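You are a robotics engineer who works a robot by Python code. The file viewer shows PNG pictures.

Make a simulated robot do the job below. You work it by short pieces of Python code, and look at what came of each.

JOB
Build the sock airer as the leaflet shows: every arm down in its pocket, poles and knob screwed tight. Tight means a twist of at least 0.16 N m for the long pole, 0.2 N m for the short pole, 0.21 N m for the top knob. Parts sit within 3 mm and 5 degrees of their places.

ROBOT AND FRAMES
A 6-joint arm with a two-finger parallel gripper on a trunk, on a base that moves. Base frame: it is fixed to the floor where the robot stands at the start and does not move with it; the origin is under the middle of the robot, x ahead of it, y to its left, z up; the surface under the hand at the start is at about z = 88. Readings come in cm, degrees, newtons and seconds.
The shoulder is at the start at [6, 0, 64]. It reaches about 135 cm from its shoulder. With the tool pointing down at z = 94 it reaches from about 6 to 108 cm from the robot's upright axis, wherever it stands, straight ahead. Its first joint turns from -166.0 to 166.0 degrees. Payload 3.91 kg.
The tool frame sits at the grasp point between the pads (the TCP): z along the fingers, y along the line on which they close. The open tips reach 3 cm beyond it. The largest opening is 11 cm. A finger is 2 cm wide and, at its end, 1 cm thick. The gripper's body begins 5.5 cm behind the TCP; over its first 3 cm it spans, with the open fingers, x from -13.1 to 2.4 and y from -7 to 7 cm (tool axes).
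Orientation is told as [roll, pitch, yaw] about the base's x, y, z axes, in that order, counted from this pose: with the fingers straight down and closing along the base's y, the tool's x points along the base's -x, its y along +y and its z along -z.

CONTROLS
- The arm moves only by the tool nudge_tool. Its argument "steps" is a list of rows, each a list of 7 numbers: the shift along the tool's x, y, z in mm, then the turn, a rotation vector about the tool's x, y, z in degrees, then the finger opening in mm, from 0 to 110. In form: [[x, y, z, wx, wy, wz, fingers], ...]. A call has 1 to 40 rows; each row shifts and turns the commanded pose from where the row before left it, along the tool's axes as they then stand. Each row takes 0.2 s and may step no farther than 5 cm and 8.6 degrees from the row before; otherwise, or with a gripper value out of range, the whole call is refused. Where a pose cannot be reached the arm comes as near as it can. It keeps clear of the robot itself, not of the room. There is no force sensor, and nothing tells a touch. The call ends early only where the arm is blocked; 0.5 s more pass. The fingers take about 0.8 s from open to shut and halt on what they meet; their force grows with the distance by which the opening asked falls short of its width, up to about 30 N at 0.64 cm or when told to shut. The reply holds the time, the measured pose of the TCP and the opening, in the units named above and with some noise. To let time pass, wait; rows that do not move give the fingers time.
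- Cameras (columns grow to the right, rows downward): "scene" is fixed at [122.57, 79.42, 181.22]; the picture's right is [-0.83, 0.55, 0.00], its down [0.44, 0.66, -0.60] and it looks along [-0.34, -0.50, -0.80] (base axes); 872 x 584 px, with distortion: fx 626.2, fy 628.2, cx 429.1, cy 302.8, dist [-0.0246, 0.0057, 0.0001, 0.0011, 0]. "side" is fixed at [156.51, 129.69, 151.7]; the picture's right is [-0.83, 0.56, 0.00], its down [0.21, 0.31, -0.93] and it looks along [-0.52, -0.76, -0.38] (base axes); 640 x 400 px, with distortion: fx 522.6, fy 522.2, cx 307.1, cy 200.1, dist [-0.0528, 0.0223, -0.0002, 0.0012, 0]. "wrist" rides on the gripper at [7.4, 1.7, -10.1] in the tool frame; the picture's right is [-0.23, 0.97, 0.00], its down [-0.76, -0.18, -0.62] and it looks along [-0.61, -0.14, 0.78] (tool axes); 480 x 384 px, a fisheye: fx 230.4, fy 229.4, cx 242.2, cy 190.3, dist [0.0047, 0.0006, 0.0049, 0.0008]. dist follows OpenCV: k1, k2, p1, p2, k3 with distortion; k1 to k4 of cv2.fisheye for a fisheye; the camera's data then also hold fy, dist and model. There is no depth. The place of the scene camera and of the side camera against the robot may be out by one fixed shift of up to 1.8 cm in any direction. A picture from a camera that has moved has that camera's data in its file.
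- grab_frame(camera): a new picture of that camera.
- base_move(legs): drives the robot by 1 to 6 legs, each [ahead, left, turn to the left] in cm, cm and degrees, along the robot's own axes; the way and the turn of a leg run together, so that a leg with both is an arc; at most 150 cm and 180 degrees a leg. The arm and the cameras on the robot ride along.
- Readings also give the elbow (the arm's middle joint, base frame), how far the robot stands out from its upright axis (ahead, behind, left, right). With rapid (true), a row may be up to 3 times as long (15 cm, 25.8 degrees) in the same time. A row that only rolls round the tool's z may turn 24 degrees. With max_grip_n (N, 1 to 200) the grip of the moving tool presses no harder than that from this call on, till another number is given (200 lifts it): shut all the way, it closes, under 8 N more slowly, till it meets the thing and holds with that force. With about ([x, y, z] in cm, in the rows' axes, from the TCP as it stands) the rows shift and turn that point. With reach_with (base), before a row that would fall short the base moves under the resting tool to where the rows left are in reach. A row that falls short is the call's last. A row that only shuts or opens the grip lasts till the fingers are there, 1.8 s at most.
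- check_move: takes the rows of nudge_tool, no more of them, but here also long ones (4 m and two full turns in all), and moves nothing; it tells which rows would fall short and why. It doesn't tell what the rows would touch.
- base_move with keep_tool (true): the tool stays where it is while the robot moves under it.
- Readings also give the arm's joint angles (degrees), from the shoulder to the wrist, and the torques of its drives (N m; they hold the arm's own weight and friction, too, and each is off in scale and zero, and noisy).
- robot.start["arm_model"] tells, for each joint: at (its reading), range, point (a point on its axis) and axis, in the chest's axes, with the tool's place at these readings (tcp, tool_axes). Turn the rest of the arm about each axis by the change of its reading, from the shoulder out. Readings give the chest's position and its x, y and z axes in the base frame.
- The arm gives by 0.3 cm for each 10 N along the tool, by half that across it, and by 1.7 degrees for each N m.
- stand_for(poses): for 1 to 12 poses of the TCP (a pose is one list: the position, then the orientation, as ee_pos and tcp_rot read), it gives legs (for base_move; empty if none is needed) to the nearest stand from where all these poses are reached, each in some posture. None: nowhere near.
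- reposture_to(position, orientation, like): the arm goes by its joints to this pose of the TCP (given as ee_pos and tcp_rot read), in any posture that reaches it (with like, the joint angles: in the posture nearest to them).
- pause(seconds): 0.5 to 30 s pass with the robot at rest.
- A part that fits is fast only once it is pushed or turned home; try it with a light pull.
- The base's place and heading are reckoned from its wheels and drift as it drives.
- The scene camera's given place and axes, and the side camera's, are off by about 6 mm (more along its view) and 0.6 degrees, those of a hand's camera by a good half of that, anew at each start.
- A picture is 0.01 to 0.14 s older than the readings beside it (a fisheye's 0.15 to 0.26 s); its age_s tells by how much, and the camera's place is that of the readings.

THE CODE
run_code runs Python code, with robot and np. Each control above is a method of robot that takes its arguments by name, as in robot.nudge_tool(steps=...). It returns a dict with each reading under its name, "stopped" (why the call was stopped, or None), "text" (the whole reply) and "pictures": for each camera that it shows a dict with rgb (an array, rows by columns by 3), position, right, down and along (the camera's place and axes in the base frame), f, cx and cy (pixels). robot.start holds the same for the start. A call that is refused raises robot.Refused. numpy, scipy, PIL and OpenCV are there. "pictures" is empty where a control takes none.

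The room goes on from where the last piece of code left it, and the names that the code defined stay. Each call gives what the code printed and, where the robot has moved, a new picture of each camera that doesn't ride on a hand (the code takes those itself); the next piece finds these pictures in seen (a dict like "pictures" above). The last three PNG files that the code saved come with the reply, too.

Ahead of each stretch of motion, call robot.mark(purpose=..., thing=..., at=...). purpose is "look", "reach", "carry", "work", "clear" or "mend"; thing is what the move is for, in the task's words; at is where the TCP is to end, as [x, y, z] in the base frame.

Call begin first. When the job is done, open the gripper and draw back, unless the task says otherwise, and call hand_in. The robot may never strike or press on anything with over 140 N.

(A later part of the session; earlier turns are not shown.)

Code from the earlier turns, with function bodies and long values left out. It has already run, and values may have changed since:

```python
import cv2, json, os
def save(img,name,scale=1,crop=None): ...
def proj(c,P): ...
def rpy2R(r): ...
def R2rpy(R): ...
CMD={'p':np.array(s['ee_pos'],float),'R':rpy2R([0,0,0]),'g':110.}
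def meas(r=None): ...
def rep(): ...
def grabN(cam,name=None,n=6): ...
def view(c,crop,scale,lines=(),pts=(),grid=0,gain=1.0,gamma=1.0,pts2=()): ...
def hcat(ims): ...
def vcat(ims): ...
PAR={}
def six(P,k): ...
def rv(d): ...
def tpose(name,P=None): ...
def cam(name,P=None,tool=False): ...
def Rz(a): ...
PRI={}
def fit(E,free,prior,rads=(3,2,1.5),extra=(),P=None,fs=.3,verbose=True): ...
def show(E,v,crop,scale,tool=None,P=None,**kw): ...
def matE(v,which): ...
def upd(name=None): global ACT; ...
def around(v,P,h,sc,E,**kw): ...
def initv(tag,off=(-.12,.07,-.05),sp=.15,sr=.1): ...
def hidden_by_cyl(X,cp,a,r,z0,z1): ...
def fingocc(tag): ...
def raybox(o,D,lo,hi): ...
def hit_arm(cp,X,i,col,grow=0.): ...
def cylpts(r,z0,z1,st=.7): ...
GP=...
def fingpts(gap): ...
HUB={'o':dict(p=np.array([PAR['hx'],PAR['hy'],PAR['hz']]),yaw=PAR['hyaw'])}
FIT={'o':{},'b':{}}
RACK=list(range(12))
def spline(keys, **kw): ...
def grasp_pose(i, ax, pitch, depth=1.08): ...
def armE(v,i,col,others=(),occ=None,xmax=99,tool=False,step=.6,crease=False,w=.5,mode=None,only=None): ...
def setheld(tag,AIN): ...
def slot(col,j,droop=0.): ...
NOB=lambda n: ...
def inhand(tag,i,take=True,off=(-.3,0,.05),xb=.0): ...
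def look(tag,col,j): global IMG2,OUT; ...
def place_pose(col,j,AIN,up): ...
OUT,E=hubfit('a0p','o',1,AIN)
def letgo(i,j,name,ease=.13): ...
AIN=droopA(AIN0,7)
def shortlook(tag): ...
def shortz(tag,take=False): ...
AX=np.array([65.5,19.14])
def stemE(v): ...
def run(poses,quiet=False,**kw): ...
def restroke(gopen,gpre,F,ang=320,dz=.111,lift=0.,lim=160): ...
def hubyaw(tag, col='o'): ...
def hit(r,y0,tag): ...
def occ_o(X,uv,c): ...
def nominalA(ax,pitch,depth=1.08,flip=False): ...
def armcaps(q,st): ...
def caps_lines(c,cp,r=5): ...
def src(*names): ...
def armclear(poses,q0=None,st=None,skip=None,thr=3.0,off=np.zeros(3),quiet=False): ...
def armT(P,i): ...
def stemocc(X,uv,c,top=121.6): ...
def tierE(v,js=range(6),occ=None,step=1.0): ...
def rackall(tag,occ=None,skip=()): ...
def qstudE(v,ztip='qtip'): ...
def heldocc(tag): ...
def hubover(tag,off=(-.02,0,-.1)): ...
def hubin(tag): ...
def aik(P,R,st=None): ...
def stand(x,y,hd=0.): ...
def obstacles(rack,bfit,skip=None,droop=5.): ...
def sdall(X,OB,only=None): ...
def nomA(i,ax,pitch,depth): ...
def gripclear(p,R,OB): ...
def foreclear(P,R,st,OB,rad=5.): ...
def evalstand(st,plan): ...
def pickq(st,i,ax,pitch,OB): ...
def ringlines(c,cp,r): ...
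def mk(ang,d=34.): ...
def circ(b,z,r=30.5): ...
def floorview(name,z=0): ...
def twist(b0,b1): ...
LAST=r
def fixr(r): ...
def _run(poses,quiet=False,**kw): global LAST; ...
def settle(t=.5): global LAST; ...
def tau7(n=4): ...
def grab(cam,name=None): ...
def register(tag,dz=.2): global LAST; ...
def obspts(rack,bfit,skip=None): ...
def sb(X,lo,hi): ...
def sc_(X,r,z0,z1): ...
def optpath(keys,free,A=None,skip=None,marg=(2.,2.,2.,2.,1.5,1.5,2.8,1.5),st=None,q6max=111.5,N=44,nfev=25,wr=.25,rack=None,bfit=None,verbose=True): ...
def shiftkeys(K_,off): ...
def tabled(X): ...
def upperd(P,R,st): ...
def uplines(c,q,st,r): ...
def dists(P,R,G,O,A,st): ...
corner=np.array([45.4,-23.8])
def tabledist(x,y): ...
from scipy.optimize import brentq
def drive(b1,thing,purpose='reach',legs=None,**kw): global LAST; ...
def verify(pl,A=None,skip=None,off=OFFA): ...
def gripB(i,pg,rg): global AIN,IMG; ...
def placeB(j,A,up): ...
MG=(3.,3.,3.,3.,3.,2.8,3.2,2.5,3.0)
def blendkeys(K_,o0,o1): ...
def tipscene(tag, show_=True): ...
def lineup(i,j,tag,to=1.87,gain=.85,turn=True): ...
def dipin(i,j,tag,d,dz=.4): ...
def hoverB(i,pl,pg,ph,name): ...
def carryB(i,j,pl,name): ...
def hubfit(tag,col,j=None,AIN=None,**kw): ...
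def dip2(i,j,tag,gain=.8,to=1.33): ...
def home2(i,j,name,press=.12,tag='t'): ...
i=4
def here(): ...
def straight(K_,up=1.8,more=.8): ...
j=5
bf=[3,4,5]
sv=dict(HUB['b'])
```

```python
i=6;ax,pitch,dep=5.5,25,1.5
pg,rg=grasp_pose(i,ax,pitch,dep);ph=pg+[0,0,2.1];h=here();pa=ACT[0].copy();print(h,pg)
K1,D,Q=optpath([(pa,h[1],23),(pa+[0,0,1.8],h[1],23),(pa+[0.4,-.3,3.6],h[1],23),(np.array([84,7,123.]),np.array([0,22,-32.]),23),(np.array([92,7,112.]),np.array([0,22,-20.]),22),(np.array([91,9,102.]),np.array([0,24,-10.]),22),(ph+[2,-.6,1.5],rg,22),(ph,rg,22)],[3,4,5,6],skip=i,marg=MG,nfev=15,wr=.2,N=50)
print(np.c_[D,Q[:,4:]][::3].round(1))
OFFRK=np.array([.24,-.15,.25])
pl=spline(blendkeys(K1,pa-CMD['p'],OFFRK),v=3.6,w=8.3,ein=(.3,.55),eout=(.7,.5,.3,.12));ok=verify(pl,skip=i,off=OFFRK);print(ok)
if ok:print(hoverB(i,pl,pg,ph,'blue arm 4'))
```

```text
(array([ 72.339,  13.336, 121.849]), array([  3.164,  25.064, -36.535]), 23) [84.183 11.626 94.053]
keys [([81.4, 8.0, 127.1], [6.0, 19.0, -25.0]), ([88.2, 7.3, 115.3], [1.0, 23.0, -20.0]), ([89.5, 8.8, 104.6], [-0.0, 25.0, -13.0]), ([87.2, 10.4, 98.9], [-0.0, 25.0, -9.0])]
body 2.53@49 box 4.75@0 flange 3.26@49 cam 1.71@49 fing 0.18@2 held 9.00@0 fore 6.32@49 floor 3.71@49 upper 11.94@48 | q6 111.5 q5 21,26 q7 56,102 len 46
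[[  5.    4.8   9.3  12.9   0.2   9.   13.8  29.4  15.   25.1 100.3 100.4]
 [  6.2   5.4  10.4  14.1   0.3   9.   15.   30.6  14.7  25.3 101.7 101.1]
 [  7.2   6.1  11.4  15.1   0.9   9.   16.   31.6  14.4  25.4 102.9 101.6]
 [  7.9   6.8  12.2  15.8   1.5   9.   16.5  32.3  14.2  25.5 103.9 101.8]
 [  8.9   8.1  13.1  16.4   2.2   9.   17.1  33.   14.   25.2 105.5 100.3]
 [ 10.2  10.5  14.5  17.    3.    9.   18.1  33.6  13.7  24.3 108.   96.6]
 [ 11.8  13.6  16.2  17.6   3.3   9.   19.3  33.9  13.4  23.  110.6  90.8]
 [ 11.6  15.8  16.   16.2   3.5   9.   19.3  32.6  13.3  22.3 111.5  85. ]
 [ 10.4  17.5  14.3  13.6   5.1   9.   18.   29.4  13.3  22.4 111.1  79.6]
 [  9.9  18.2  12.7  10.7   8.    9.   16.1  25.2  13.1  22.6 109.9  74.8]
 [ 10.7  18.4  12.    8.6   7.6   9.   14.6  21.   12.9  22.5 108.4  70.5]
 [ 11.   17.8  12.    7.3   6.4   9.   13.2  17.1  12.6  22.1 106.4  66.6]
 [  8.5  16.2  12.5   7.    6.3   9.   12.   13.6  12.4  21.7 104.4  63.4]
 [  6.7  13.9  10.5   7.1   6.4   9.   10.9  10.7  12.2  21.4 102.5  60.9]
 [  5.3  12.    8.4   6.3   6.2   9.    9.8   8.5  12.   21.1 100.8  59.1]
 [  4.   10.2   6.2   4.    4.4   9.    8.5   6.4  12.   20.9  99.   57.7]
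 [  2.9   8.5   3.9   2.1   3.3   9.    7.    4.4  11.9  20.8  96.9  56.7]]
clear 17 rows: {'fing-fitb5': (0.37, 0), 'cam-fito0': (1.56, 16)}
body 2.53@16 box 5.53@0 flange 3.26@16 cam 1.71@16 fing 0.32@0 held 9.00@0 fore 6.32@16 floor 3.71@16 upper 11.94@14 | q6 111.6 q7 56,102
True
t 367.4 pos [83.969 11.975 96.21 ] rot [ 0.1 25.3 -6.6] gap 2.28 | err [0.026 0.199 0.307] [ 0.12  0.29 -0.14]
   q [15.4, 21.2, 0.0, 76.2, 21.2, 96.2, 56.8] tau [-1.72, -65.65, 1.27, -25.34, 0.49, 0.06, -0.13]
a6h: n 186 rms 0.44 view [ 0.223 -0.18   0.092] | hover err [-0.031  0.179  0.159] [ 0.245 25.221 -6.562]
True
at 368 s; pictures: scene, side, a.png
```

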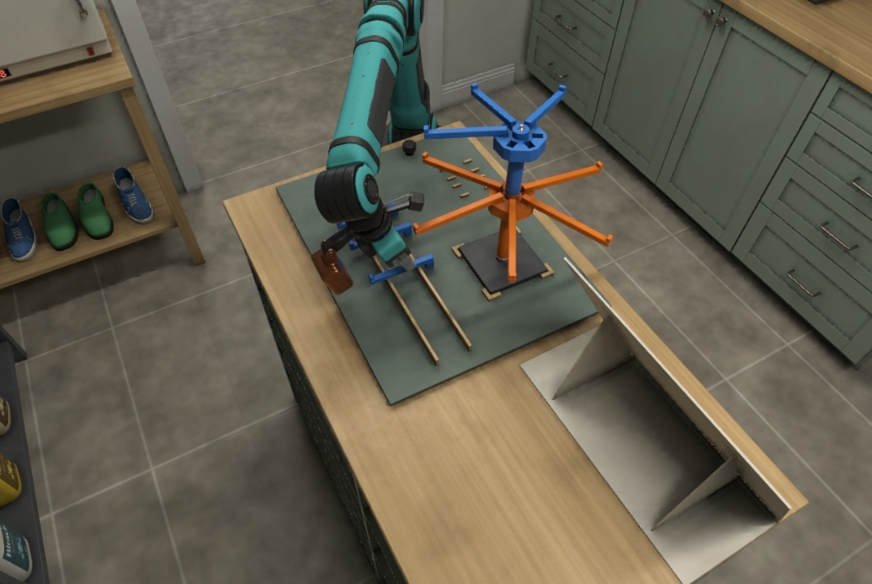

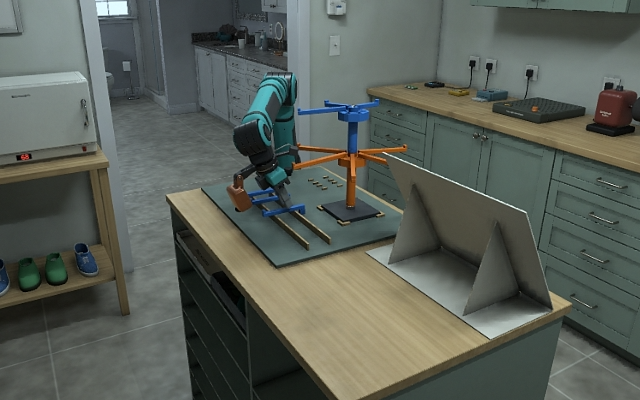

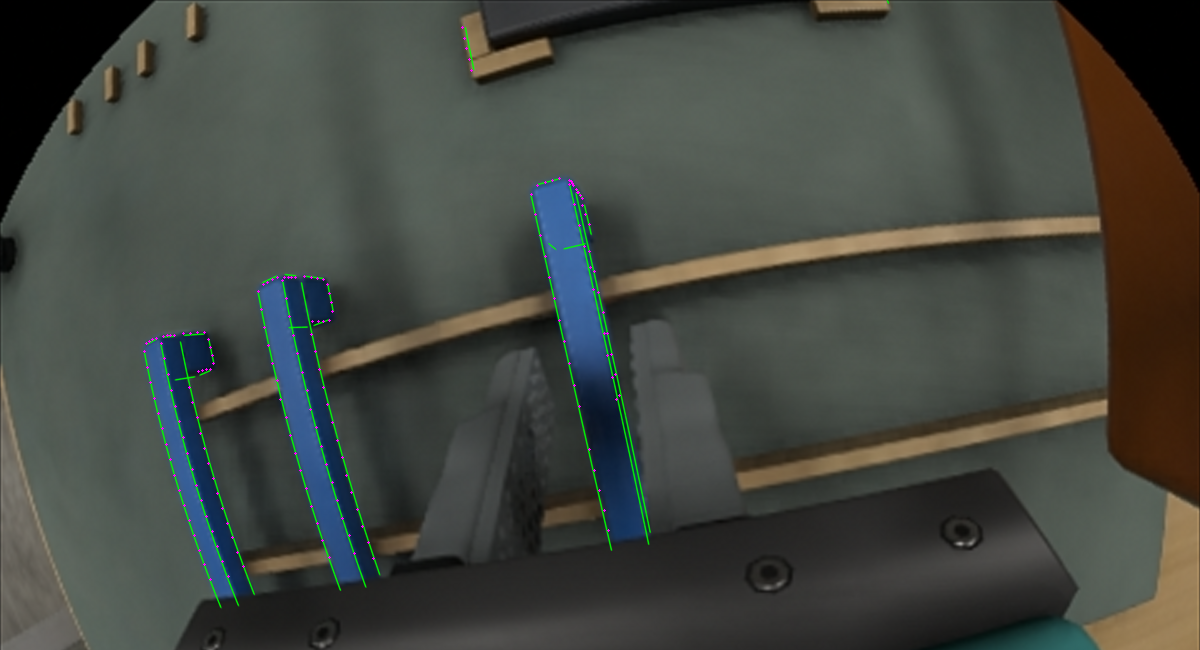

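```python
print(gripB(i,pg+[0,-.08,0],rg),nomA(i,ax,pitch,dep)[0]);save(IMG,'a.png')
h=here();pa=ACT[0].copy();WP=np.array([83,3,122.]);rw=np.array([0,2,50.])
K2,D,Q=optpath([(pa,h[1],0),(pa+[0,0,3],h[1],0),(np.array([91,8,102.]),np.array([0,20,0.]),0),(np.array([90,3,115.]),np.array([0,8,25.]),0),(WP,rw,0)],[2,3],A=AIN,skip=i,marg=MG,nfev=15,wr=.2,N=40)
print(np.c_[D,Q[:,4:]][::3].round(1))
b0=np.array(LAST['robot x, y, heading']);bB=np.array([11.3,-19.5,12.])
leg,Pb=twist(b0,bB);print(b0,leg,'table dist',np.round([tabledist(*b[:2]) for b in Pb[::2]],1))
O=obspts([9,11],FIT['b'])
for b in Pb[::4]:
    D,Q=dists(WP[None],rpy2R(rw)[None],np.zeros(1),O,AIN,stand(*b));print(b.round(1),D[0].round(1),Q[0].round())
```

```text
t 369.8 pos [83.836 11.676 93.82 ] rot [ 0.3 25.3 -6.7] gap 1.08 | err [-0.138  0.159  0.175] [ 0.3   0.27 -0.33]
   q [15.5, 21.0, 0.0, 79.0, 21.1, 93.8, 55.8] tau [-0.29, -62.34, 1.52, -24.87, 0.38, 0.19, -0.08]
a6g: n 129 rms 0.48 view [ 0.251 -0.145  0.289] | in hand [ 5.347 -0.056  4.403] from rack [5.317 0.08  4.39 ] [ 179.8   25.3 -180. ]
True [5.44  0.    4.348]
keys [([91.7, 8.8, 102.1], [-0.0, 27.0, -6.0]), ([89.1, 6.2, 112.3], [-0.0, 11.0, 21.0])]
body 2.91@4 box 7.13@0 flange 3.52@2 cam 0.74@0 fing 1.00@0 held -0.03@0 fore 5.21@0 floor 0.25@0 upper 11.01@21 | q6 111.5 q5 0,21 q7 2,56 len 33
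[[  3.4   7.1   3.7   0.7   1.   -0.    5.2   0.2  11.9  20.7  94.2  55.7]
 [  2.9   7.6   3.6   1.4   2.2   1.3   6.1   1.6  12.   20.8  95.6  56.1]
 [  3.    8.5   4.    2.1   3.3   1.4   7.1   2.9  11.9  20.8  97.3  56.1]
 [  3.4   9.6   5.2   3.2   3.8   2.2   7.9   4.2  11.8  20.9  99.1  55.8]
 [  4.4  11.    7.    4.7   4.8   3.4   9.1   5.4  11.6  21.1 101.3  55.3]
 [  6.   12.7   9.    6.5   6.2   4.9  10.5   6.7  11.3  21.  103.6  54.4]
 [  7.   14.6  10.6   8.3   7.9   6.4  11.2   8.1  11.1  20.  106.   52.6]
 [  7.6  16.4  11.9   8.3   8.1   7.8  11.5   9.6  11.   18.  108.1  49.8]
 [  8.   17.3  12.9   7.3   8.1   8.3  11.3  11.4  11.1  15.1 109.8  45.7]
 [  8.8  16.4  12.2   6.2   8.1   9.1  11.1  13.3  11.4  11.4 110.8  40.3]
 [  9.3  15.5  10.6   5.7   8.9  10.   11.2  15.7  12.    7.6 111.3  33.3]
 [  6.   14.9   9.5   7.1   8.9   9.6  12.2  18.6  12.9   4.2 111.5  24.6]
 [  4.9  13.7  10.1  10.6   7.1   9.3  14.4  22.   14.    1.4 111.3  14.3]
 [  7.8  11.   12.9  14.9   6.3   8.   17.4  25.9  15.2   0.1 111.    2.5]]
[ 38.48  -57.03   65.997] [2.5892326358113666, 48.02882865194522, -53.99656102253721] table dist [33.7 32.8 32.  31.4 31.  30.7 30.7 30.8 31.2 31.7 32.4 33.3 34.3]
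[ 37.6 -56.6  64.9] [ 7.8 11.  12.9 14.9  6.3  8.  17.4 25.9 14.9] [ 13.  14.   0.  57.   0. 111.   2.]
[ 31.  -52.4  56.1] [ 7.8 11.  12.9 14.9  6.3  8.  17.4 25.9 12.1] [ 10.  16.   0.  55.  -0. 111.  -4.]
[ 25.1 -47.2  47.3] [ 7.8 11.  12.9 14.9  6.3  8.  16.2 25.9  9.9] [  7.  16.   0.  54.  -0. 112. -10.]
[ 20.1 -41.1  38.5] [ 7.8 11.  12.9 14.9  6.3  8.  14.9 25.9  9.2] [  3.  17.   0.  54.  -1. 112. -15.]
[ 16.1 -34.4  29.6] [ 7.8 11.  12.9 14.9  6.3  8.  13.7 25.9 10.2] [  0.  16.   0.  54.  -1. 112. -21.]
[ 13.1 -27.1  20.8] [ 7.8 11.  12.9 14.9  6.3  8.  12.7 25.9 12.6] [ -3.  16.   0.  55.  -1. 111. -26.]
[ 11.3 -19.5  12. ] [ 7.8 11.  12.9 14.9  6.3  8.  11.8 25.9 14.9] [ -6.  14.   0.  57.  -1. 111. -32.]
at 370 s; pictures: scene, side, a.png
```

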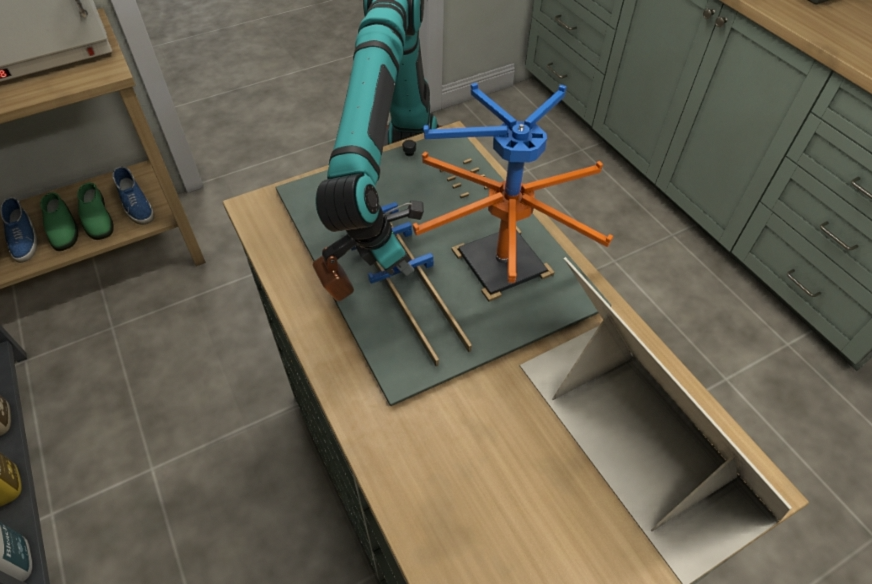

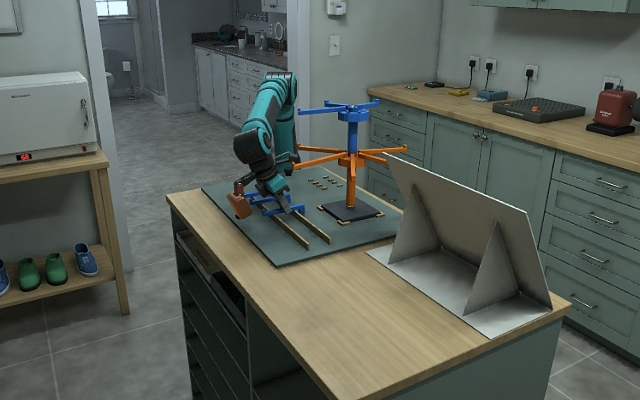

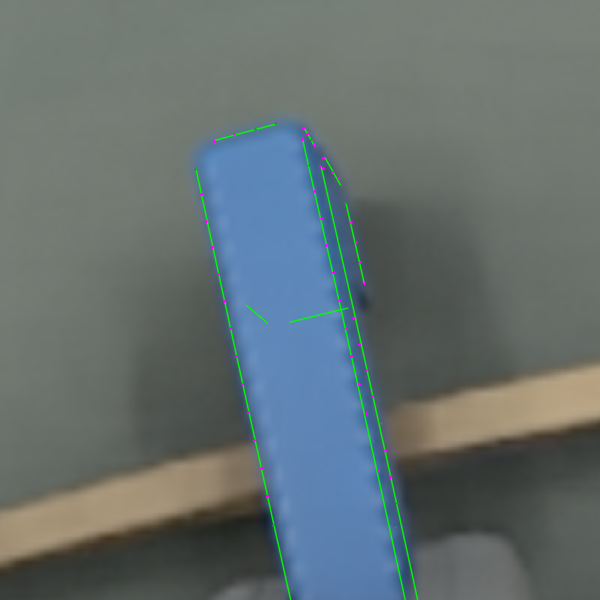

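```python
_iv=initv
def initv(tag,off=(-.12,.07,-.05),sp=.15,sr=.1):
    fr=_iv(tag,off,sp,sr)
    if ZSD:PRI[f'v_{tag}_2']=(off[2],ZSD)
    return fr
ZSD=.05;AIN,E=inhand('a6g',6,take=False,off=(.22,-.18,.12),xb=.03);ZSD=None
pl=spline(blendkeys(K2,pa-CMD['p'],np.array([.25,-.1,.15])),v=3.6,w=8.3,ein=(.25,.45,.6,.8),eout=(.7,.4,.15));ok=verify(pl,AIN,skip=i,off=pa-CMD['p'])
bM=np.r_[corner+34.8*np.array([np.cos(np.radians(215)),np.sin(np.radians(215))]),39.]
l1,P1=twist(b0,bM);l2,P2=twist(bM,bB);print(l1,l2,np.round([tabledist(*b[:2]) for b in np.r_[P1,P2][::4]],1))
if ok:
    robot.mark(purpose='carry',thing='blue arm 4',at=WP.tolist())
    if not run(pl)['stopped']:
        RACK.remove(6)
        drive(bB,'blue arm 4',purpose='carry',legs=[l1,l2],keep_tool=True);rep();print(LAST['text'])
        grabN('wrist','regB',8);fr=initv('regB',(0,0,-.1),sp=2,sr=.1)
        E=rackall('regB')+tierE('regB')+matE('regB',['x1','y0','y1']);save(show(E,'regB',(0,0,480,260),3),'a.png')
```

```text
a6g: n 129 rms 0.52 view [ 0.225 -0.21   0.192] | in hand [ 5.357 -0.044  4.301] from rack [5.342 0.147 4.295] [179.9  25.3 180. ]
clear 14 rows: {'held-mat': (0.78, 0), 'cam-fito0': (1.25, 0)}
body 2.93@1 box 7.41@0 flange 3.52@0 cam 1.16@0 fing 1.72@0 held 0.94@0 fore 5.72@0 floor 1.22@0 upper 11.05@5 | q6 111.9 q7 3,56
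[-2.638445918094957, 25.43801342265736, -26.996561022537207] [5.446029534406978, 24.531557036165626, -27.0] [33.9 33.6 33.4 33.5 33.7 34.2 34.8 34.3 33.9 33.7 33.7 33.9 34.2]
t 373.1 pos [ 82.667   3.278 122.06 ] rot [ 0.3  2.1 50.1] gap 1.07 | err [-0.083  0.178  0.21 ] [0.12 0.29 0.09]
   q [13.2, 14.2, 0.0, 56.4, 0.4, 111.3, 2.8] tau [0.19, -50.63, 0.72, -24.02, 0.19, -0.27, -0.06]
[[-2.638445918094957, 25.43801342265736, -26.996561022537207], [5.446029534406978, 24.531557036165626, -27.0]] None None [ 11.76 -19.95  11.4 ]
t 384.7 pos [ 83.207   2.292 121.93 ] rot [ 0.1  2.3 49. ] gap 1.07 | err [ 0.457 -0.808  0.08 ] [-0.16  0.27 -1.  ]
   q [-6.6, 13.9, 0.0, 56.8, -1.1, 110.9, -31.5] tau [-0.75, -51.42, 2.01, -24.02, 0.11, -0.29, -0.21]
t: 384.7
ee_pos: [82.24, 3.34, 121.93]
tcp_rot: [0.1, 2.3, 49.6]
finger_gap: 1.07
joint angles: [-6.6, 13.9, 0.0, 56.8, -1.1, 110.9, -31.5]
joint torques: [-0.75, -51.42, 2.01, -24.02, 0.11, -0.29, -0.21]
elbow: [34.83, -12.15, 120.36]
robot x, y, heading: [11.03, -19.66, 12.0]
stands out: [87.2, 30.5, 30.5, 30.5]
chest position: [17.14, -18.26, 63.97]
chest axes: [[0.978, 0.2085, -0.004], [-0.2085, 0.978, -0.0004], [0.0039, 0.0012, 1.0]]
at 385 s; pictures: scene, side, a.png
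```

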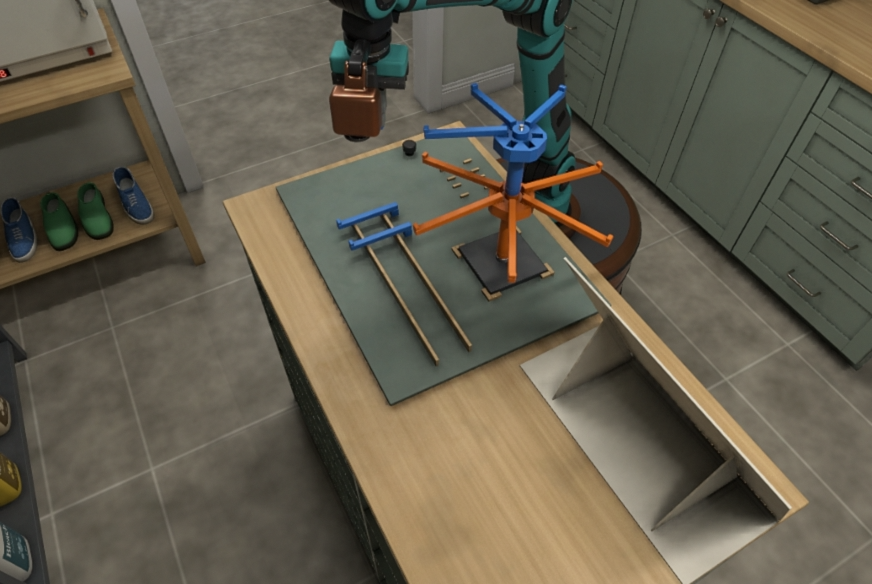

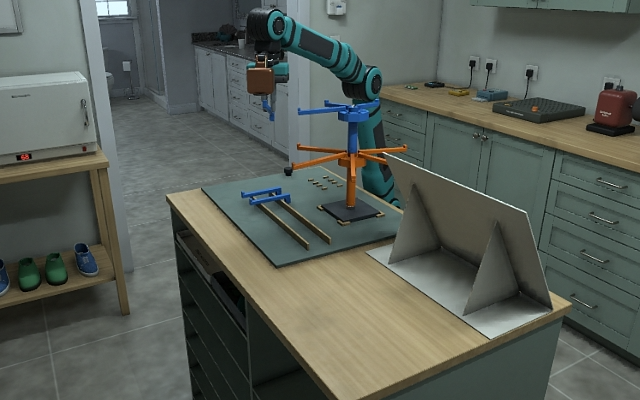

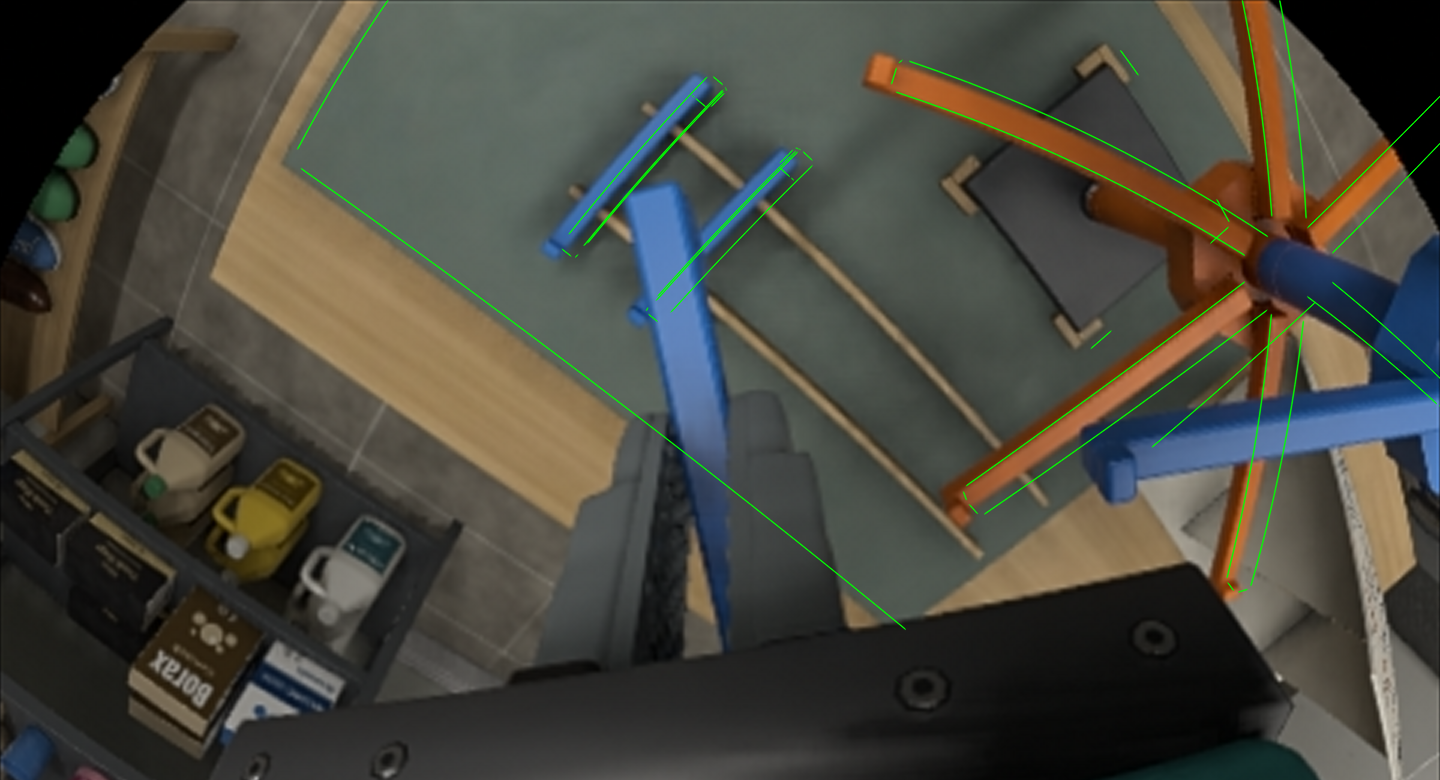

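```python
fr=initv('regB',(-.7,.9,-.1),sp=1,sr=.1);PRI['v_regB_5']=(.5,1.);PRI['v_regB_2']=(-.1,.15)
def hocc(X,uv,c):return np.isfinite(hit_arm(c['position'],X,'H','b',.25))|rack_occ_b(X,uv,c)
def rack_occ_b(X,uv,c):
    b=hidden_by_cyl(X,c['position'],HUB['b']['p'],4.5,117.2,119.6);cp=c['position']
    for k in FIT['b']:
        ps,Rs=slot('b',k,4.);b|=raybox((cp-ps)@Rs,(X-cp)@Rs,(-.3,-1.2,-1.8),(PAR['Lb']+.5,1.2,.9))<1
    return b
for rads in((8,5),(3,2,1.5)):
    setheld('regB',AIN);Em=matE('regB',['x1','y0'])
    for o in Em:o['vis']=lambda X,uv,c:~hocc(X,uv,c)
    E=rackall('regB',occ=hocc)+tierE('regB',js=(0,4,5),occ=hocc)+Em;fit(E,fr,PRI,rads=rads)
print(six(PAR,'v_regB_'));setheld('regB',AIN)
save(show(E,'regB',(0,0,480,260),3),'a.png')
crop=lambda t:view(cam(t),(195,45,255,125),7,gamma=.7)
save(hcat([crop('a6g'),crop('regB')]),'b.png')
```

```text
n 178 mad 0.27 rms 0.64

n 178 mad 0.25 rms 0.46
[-0.52   0.825 -0.123 -0.09   0.006  0.195]
at 385 s; pictures: a.png, b.png
```

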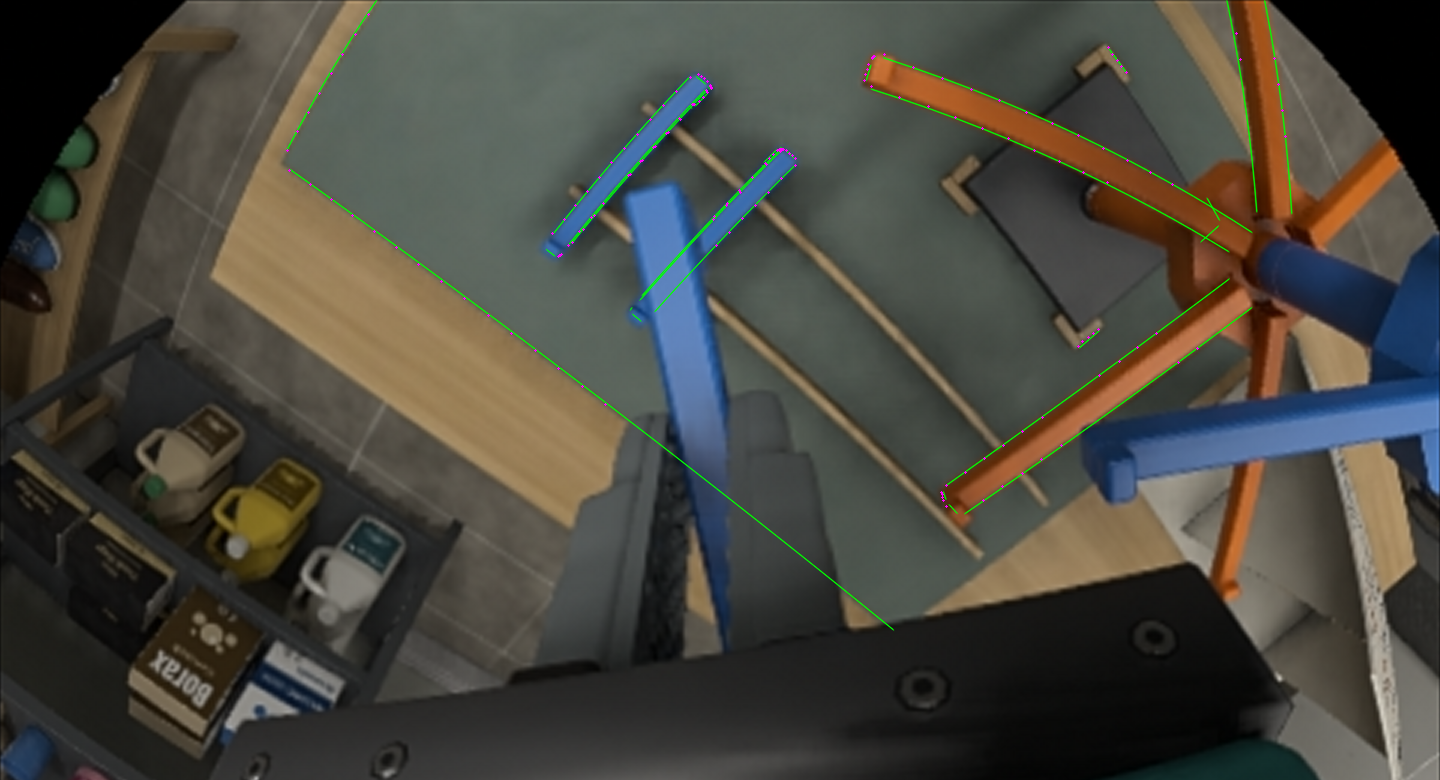

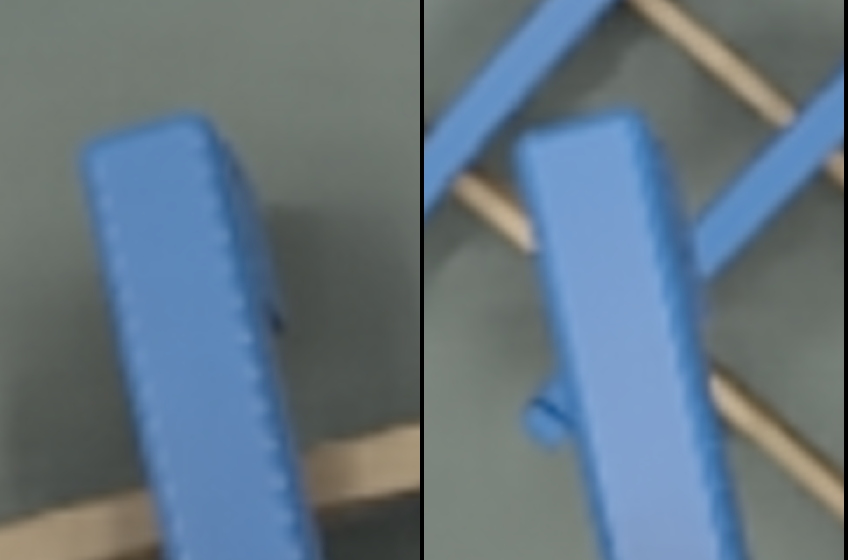

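```python
_armT2=armT
def armT(P,i):
    if i=='J':
        pin,Rin=JA;piv=np.array([JAX,0,-.55]);R2=Rin@Rz(P['Jt'])@rv([0,P['Jp'],0])
        return pin+Rin@(piv+[P['Jx'],P['Jy'],P['Jz']])-R2@piv,R2
    return _armT2(P,i)
def refit(tag,A,ax,verbose=True,mode=None):
    global JA,JAX
    JA,JAX=A,ax;PAR.update(Jx=0.,Jy=0.,Jz=0.,Jt=0.,Jp=0.);pr=dict(Jx=(0,.05),Jy=(0,.03),Jz=(0,.05),Jt=(0,.7),Jp=(0,1.))
    fo=fingocc(tag);c=cam(tag)
    E=armE(tag,'J','b',xmax=ax-1.2,crease=True,step=.15,tool=True,only=NOB,mode=mode)
    use=fit(E,list(pr),pr,rads=(3,2,1.5),verbose=verbose);return armT(PAR,'J'),E
A0,E0=refit('a6g',AIN,5.5);A1,E1=refit('regB',AIN,5.5)
tb=np.array([.8,0,-2.83]);print('tenon bottom in tool: AIN',AIN[0]+AIN[1]@tb,'grip',A0[0]+A0[1]@tb,'now',A1[0]+A1[1]@tb)
for t in('a1','a3','a4'):pass
save(show(E1,'regB',(195,45,255,125),9,gamma=.7),'a.png')
```

```text
Jx=0.019(0.03) Jy=-0.025(0.02) Jz=0.001(0.05) Jt=0.292(0.25) Jp=-0.158(0.81)
n 106 mad 0.09 rms 0.18
Jx=-0.016(0.03) Jy=0.020(0.02) Jz=-0.022(0.05) Jt=-0.035(0.27) Jp=-0.980(0.84)
n 102 mad 0.36 rms 0.48
tenon bottom in tool: AIN [ 3.451 -0.007  6.531] grip [ 3.423 -0.056  6.53 ] now [3.386 0.015 6.614]
at 385 s; pictures: a.png
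```

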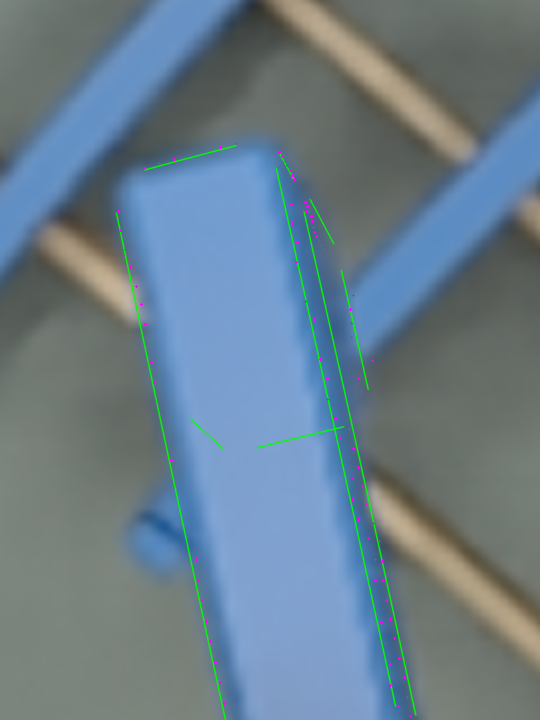

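```python
register('regB');p,R=meas();r_=R2rpy(R);CMD['p']=p-[0,0,.15];CMD['R']=rpy2R([0,2,r_[2]]);print(p,r_,LAST['robot x, y, heading'])
j=2;pt,r=placeB(j,AIN,2.3);pt=pt+slot('b',j)[1][:,0]*.15;print(pt,r);h=here();pa=p-[0,0,.12]
K2,D,Q=optpath([(pa,h[1],0),(np.array([81,12,124.]),np.array([0,0,70.]),0),(np.array([70,26,127.]),np.array([0,12,110.]),0),(pt+[0,0,2],r,0),(pt,r,0)],[1,2],A=AIN,marg=MG,nfev=15,wr=.2,N=40,q6max=112)
print(np.c_[D,Q[:,4:]][::3].round(1))
OFFP=np.array([0,0,.05])
pl=spline([here()]+[(p_-OFFP,r_,g_) for p_,r_,g_ in K2[1:]],v=3.6,w=8.3,ein=(.4,.7),eout=(.7,.4,.15));ok=verify(pl,AIN,off=OFFP);print(ok)
VOFF=(0,0,-.12)
def carryB(i,j,pl,name):
    robot.mark(purpose='carry',thing=name,at=placeB(j,AIN,0)[0].round(1).tolist())
    if run(pl)['stopped']:return False
    if i in RACK:RACK.remove(i)
    tag=f'a{i}p';ok=look(tag,'b',j);print('act-cmd',ACT[0]-CMD['p']);save(hcat([IMG2,tipscene(tag)]),'a.png');return ok
```

```text
[ 82.687   3.118 121.93 ] [ 0.1   2.3  49.19] [ 11.315 -19.374  11.591]
[ 58.53   24.339 124.685] [ -2.282  23.912 141.051]
keys [([83.5, 16.4, 124.5], [-7.0, 5.0, 94.0]), ([66.9, 28.5, 128.9], [-4.0, 19.0, 137.0])]
body 7.44@1 box 10.73@0 flange 12.35@1 cam 13.83@4 fing 2.94@5 held 0.65@39 fore 9.37@12 floor 25.79@0 upper 14.28@5 | q6 112.0 q5 -25,-1 q7 -96,-31 len 42
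[[  7.5  10.7  12.6  14.6   6.    7.7  11.8  25.8  15.3  -1.1 110.4 -31.3]
 [  8.   11.9  12.6  14.    3.5   4.5  10.   27.1  14.5  -4.9 111.7 -47. ]
 [  9.3  12.7  14.   14.    3.4   3.2   9.9  28.5  14.3  -7.9 112.  -60.6]
 [ 10.1  11.5  15.1  15.    5.8   3.4   9.8  29.8  14.7 -10.4 111.9 -72. ]
 [ 10.2  11.4  15.4  16.7   6.7   5.2   9.4  31.2  15.6 -13.  111.7 -80.8]
 [ 10.8  12.3  15.8  17.6   5.7   5.9  10.1  32.4  16.8 -15.7 111.6 -87.2]
 [ 11.8  13.5  16.7  17.7   5.8   4.6  11.4  33.3  18.  -18.1 110.9 -91.8]
 [ 12.8  14.7  17.5  17.9   6.    4.1  12.8  33.7  19.  -20.1 109.9 -94.8]
 [ 13.4  15.4  18.   17.8   6.    3.6  14.1  33.8  19.9 -21.7 108.7 -96.2]
 [ 13.4  15.8  18.   17.6   5.7   2.7  15.2  33.5  20.7 -23.  107.8 -96.2]
 [ 13.   16.   17.8  17.3   5.3   1.7  15.8  33.   21.3 -23.9 106.9 -95.8]
 [ 12.5  15.7  17.3  16.9   4.9   1.1  16.   32.4  21.7 -24.5 106.1 -95.3]
 [ 11.8  15.3  16.6  16.3   4.4   0.7  16.   31.7  22.  -24.8 105.3 -94.9]
 [ 11.   14.9  15.9  15.6   3.8   0.6  15.6  30.8  22.1 -24.9 104.3 -94.4]]
clear 17 rows: {'held-hubb': (0.62, 16), 'held-fitb3': (1.0, 16), 'held-stem': (1.34, 14)}
body 7.46@0 box 10.68@0 flange 12.35@1 cam 13.86@4 fing 2.97@4 held 0.65@16 fore 9.37@8 floor 26.01@0 upper 14.27@4 | q6 112.0 q7 -96,-34
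True
at 385 s; pictures: scene, side
```

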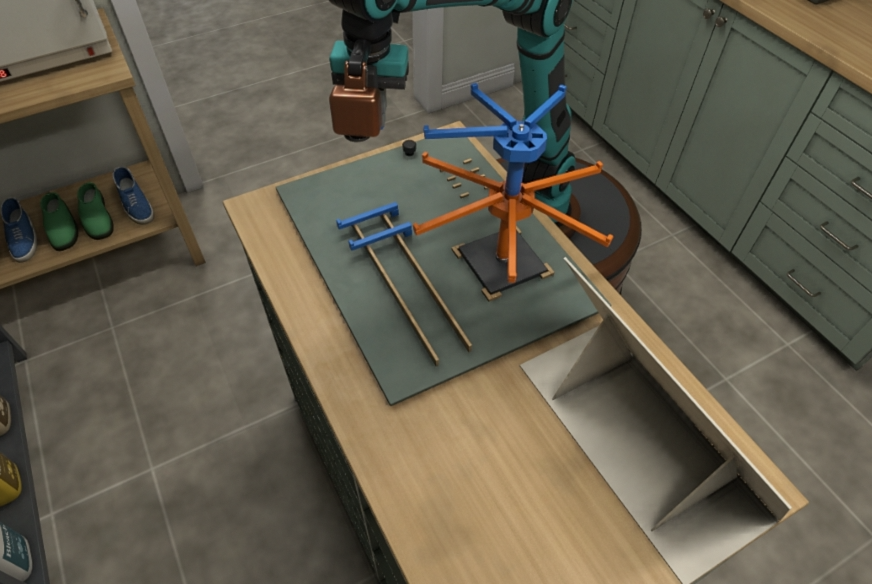

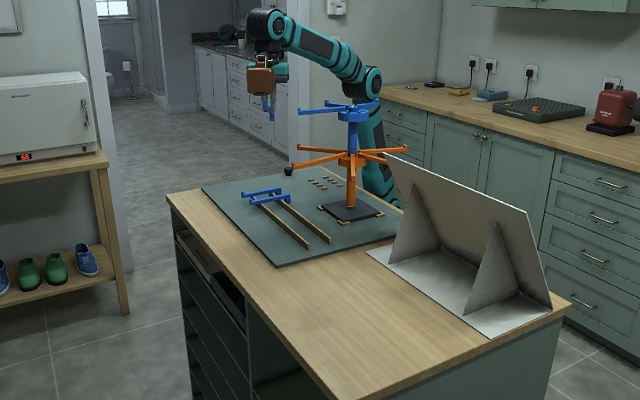

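```python
OFFP=np.array([0,0,-.25])
pl=spline([here()]+[(p_-OFFP*(k>0),r_,g_) for k,(p_,r_,g_) in enumerate(K2[1:])],v=3.6,w=8.3,ein=(.4,.7),eout=(.7,.4,.15));ok=verify(pl,AIN,off=np.zeros(3))
if ok:print(carryB(i,j,pl,'blue arm 4'))
```

```text
clear 17 rows: {'held-hubb': (0.74, 16), 'held-fitb3': (1.02, 16), 'held-stem': (1.37, 14)}
body 7.41@0 box 10.66@0 flange 12.31@1 cam 13.85@3 fing 2.98@4 held 0.72@16 fore 9.37@8 floor 25.96@0 upper 14.27@4 | q6 112.0 q7 -96,-34
t 389.2 pos [ 58.395  24.031 125.01 ] rot [ -2.1   23.8  141.09] gap 1.07 | err [-0.135 -0.308  0.075] [-0.06  0.19 -0.04]
   q [-42.2, 2.2, 0.0, 70.2, -24.7, 105.0, -94.7] tau [0.45, -35.59, 1.46, -23.78, -0.45, -0.44, -0.16]
a6p: n 72 rms 0.12 yaw 22.64 tilt [-0.3 -2.8] view [ 0.16 -0.11 -0.15] | off (rad,tan,up) [-0.11   0.279  2.466] ang [ 0.4 -0.1 -0.7]
act-cmd [ 0.04  -0.405 -0.084]
True
at 390 s; pictures: scene, side, a.png
```

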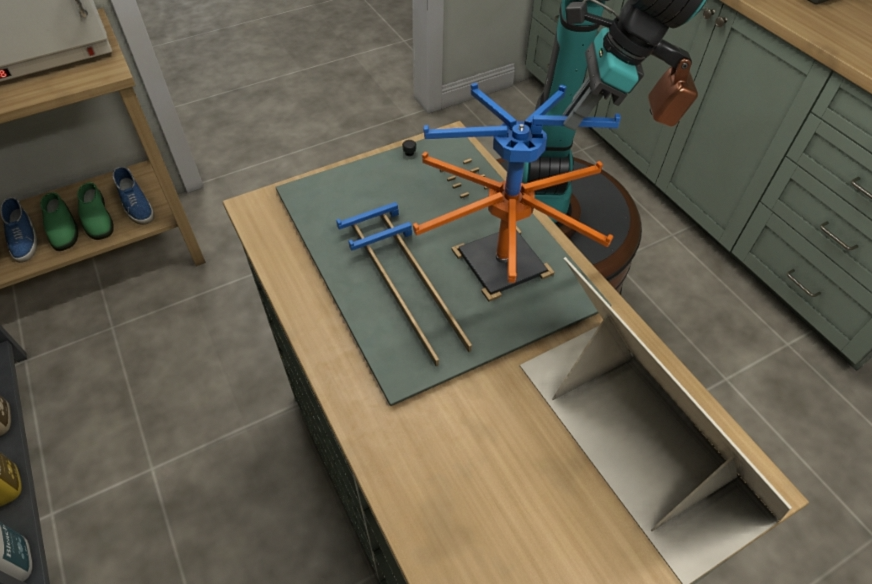

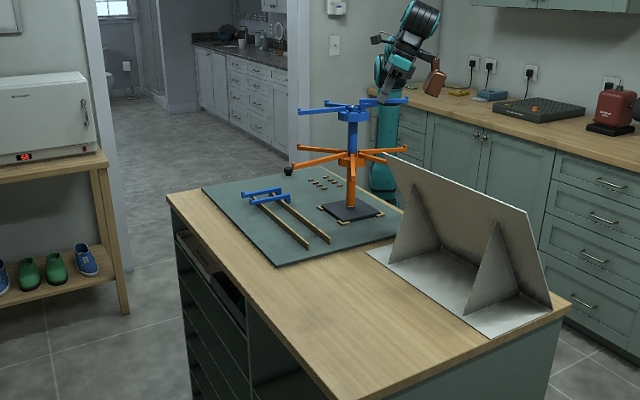

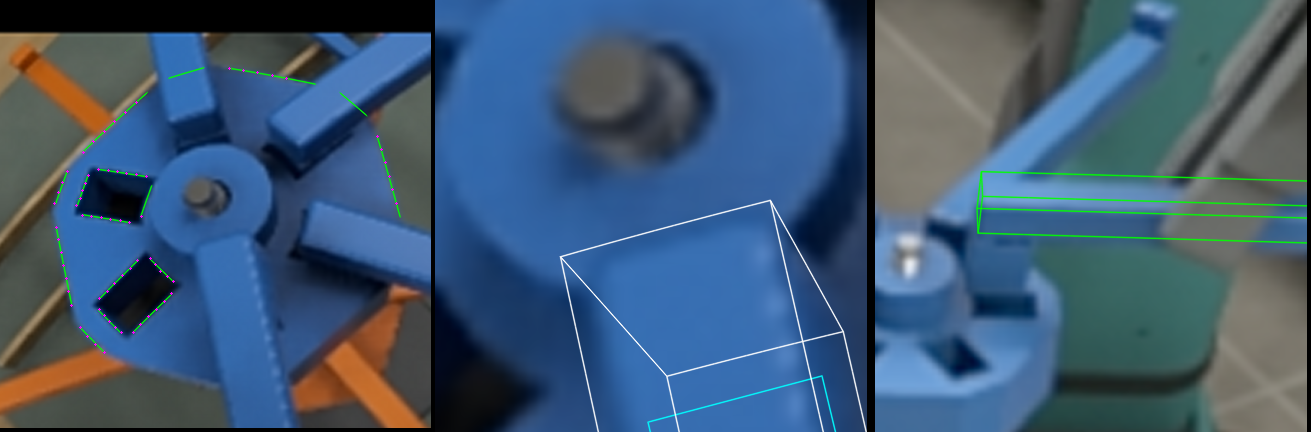

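```python
def scenepitch(tag,A=None):
    A=A or AIN;v='S_'+tag;setheld(tag,A);z0,p0=PAR['Hz'],PAR['Hp'];pt_,Rt_=tpose(tag)
    def oc_(X,uv,c):
        m=np.zeros(c['rgb'].shape[:2],np.uint8)
        for Y in [GP['body'],GP['box'][GP['box'][:,0]<-9],fingpts(12)]:cv2.fillConvexPoly(m,cv2.convexHull(np.round(proj(c,Y@Rt_.T+pt_)).astype(np.int32)),1)
        cv2.fillConvexPoly(m,cv2.convexHull(np.round(proj(c,cylpts(4.3,117.4,119.5)+np.r_[AX,0])).astype(np.int32)),1)
        m=cv2.dilate(m,np.ones((3,3),np.uint8));return m[uv[:,1].round().astype(int).clip(0,583),uv[:,0].round().astype(int).clip(0,871)]>0
    E=armE(v,'H','b',occ=oc_,step=.2,only=lambda n:n[2:4]=='bx',crease=True,mode='B')
    fit(E,['Hz','Hp'],{},rads=(2.5,1.5));print('dz %.2f dpitch %.2f'%(PAR['Hz']-z0,PAR['Hp']-p0))
    return around(v,armT(PAR,'H')[0]+armT(PAR,'H')[1]@[6,0,-1],55,8,E,gamma=.7)
save(scenepitch('a6p')[250:650],'a.png')
```

```text
Hz=122.871(0.04) Hp=-1.235(0.29)
n 101 mad 0.22 rms 0.36
dz -0.20 dpitch 0.28
at 390 s; pictures: a.png
```

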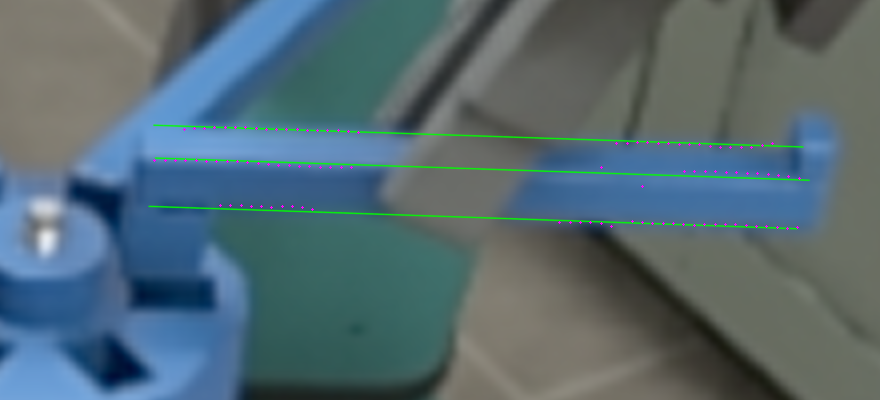

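```python
lineup(i,j,'q',to=2.0,gain=.85);save(hcat([IMG2,tipscene('a6q')]),'a.png')
if np.abs(OUT['e'][:2]).max()<.16:dip2(i,j,'r',gain=.7,to=1.35)
```

```text
a6q: n 69 rms 0.14 yaw 22.69 tilt [-0.3 -2.8] view [ 0.21 -0.32 -0.09] | off (rad,tan,up) [-0.099 -0.096  2.161] ang [ 0.6 -0.2  0.3]
tau [-1.1, -35.62, 0.79, -23.79]
a6r: n 78 rms 0.15 yaw 23.18 tilt [-1.  -0.9] view [ 0.24 -0.24 -0.15] | off (rad,tan,up) [-0.022  0.143  1.714] ang [-0.7 -1.2 -0.1]
tau [2.22, -30.37, 1.79, -18.35, 0.0, 0.22]
at 393 s; pictures: scene, side, a.png
```

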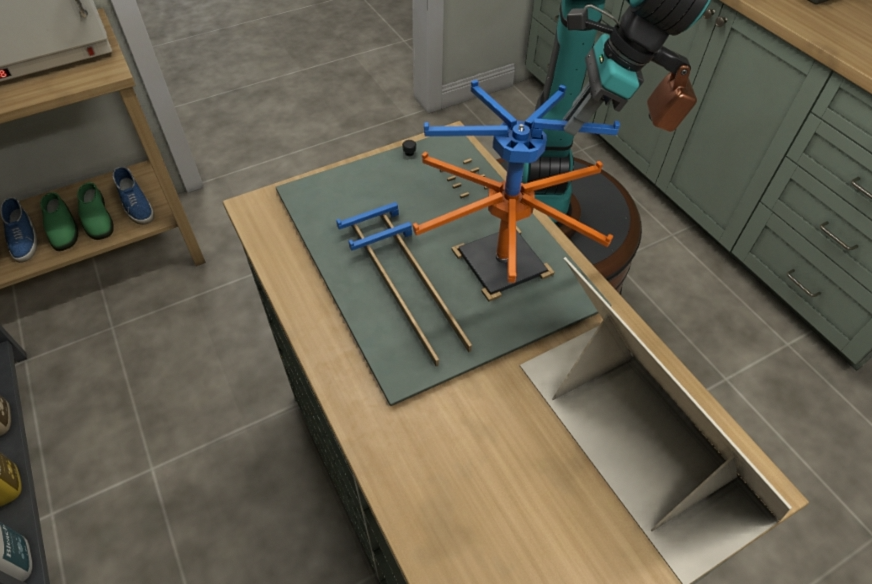

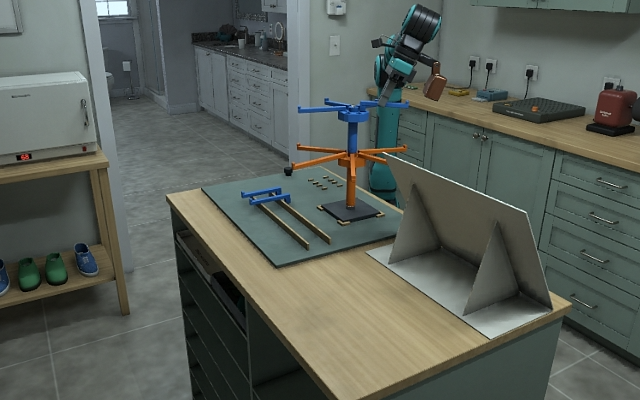

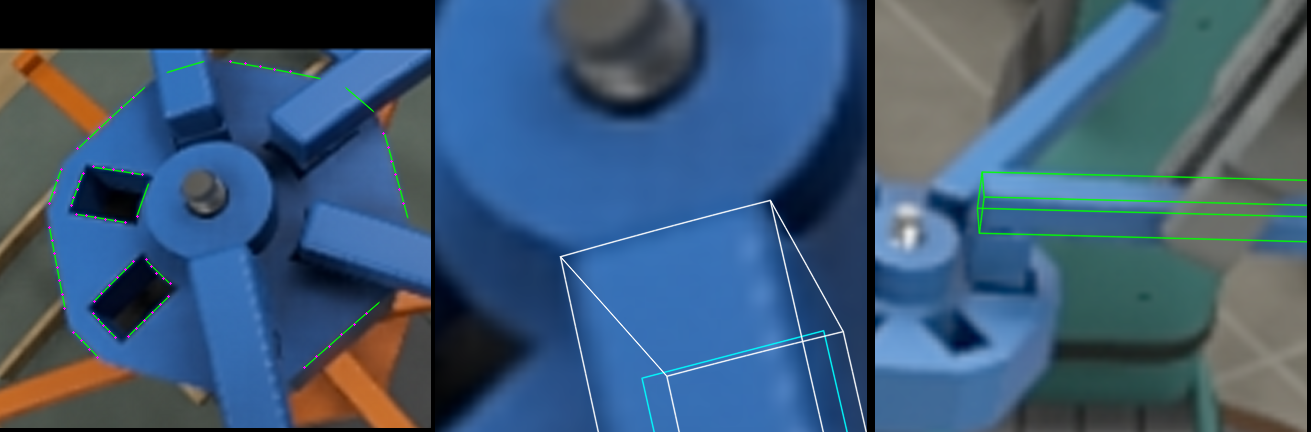

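```python
scenepitch('a6r');setheld('a6r',AIN)
robot.mark(purpose='mend',thing='blue arm 4',at=placeB(j,AIN,1.3)[0].round(1).tolist())
o=OUT;lat=-o['lat']*.85;p0=CMD['p'].copy()
run([(p0+lat*f+[0,0,z],CMD['R'],0) for f,z in zip((.1,.6,1,1,1),(.25,.33,.3,.15,0))],quiet=True)
look('a6s','b',j);print('tau',LAST['joint torques'][:6]);im=tipscene('a6s');save(vcat([hcat([IMG2,im]),scenepitch('a6s')[250:650]]),'a.png');setheld('a6s',AIN)
```

```text
Hz=122.140(0.05) Hp=-3.001(0.39)
n 81 mad 0.5 rms 0.71
dz -0.13 dpitch -2.04
a6s: n 71 rms 0.11 yaw 21.54 tilt [-0.6 -0.6] view [ 0.09 -0.21 -0.18] | off (rad,tan,up) [-0.051  0.129  1.743] ang [-1.  -1.1  1.4]
tau [-0.23, -31.17, 0.85, -20.67, 0.34, -0.31]
Hz=122.100(0.05) Hp=-3.273(0.41)
n 77 mad 0.49 rms 0.67
dz -0.20 dpitch -2.33
at 395 s; pictures: scene, side, a.png
```

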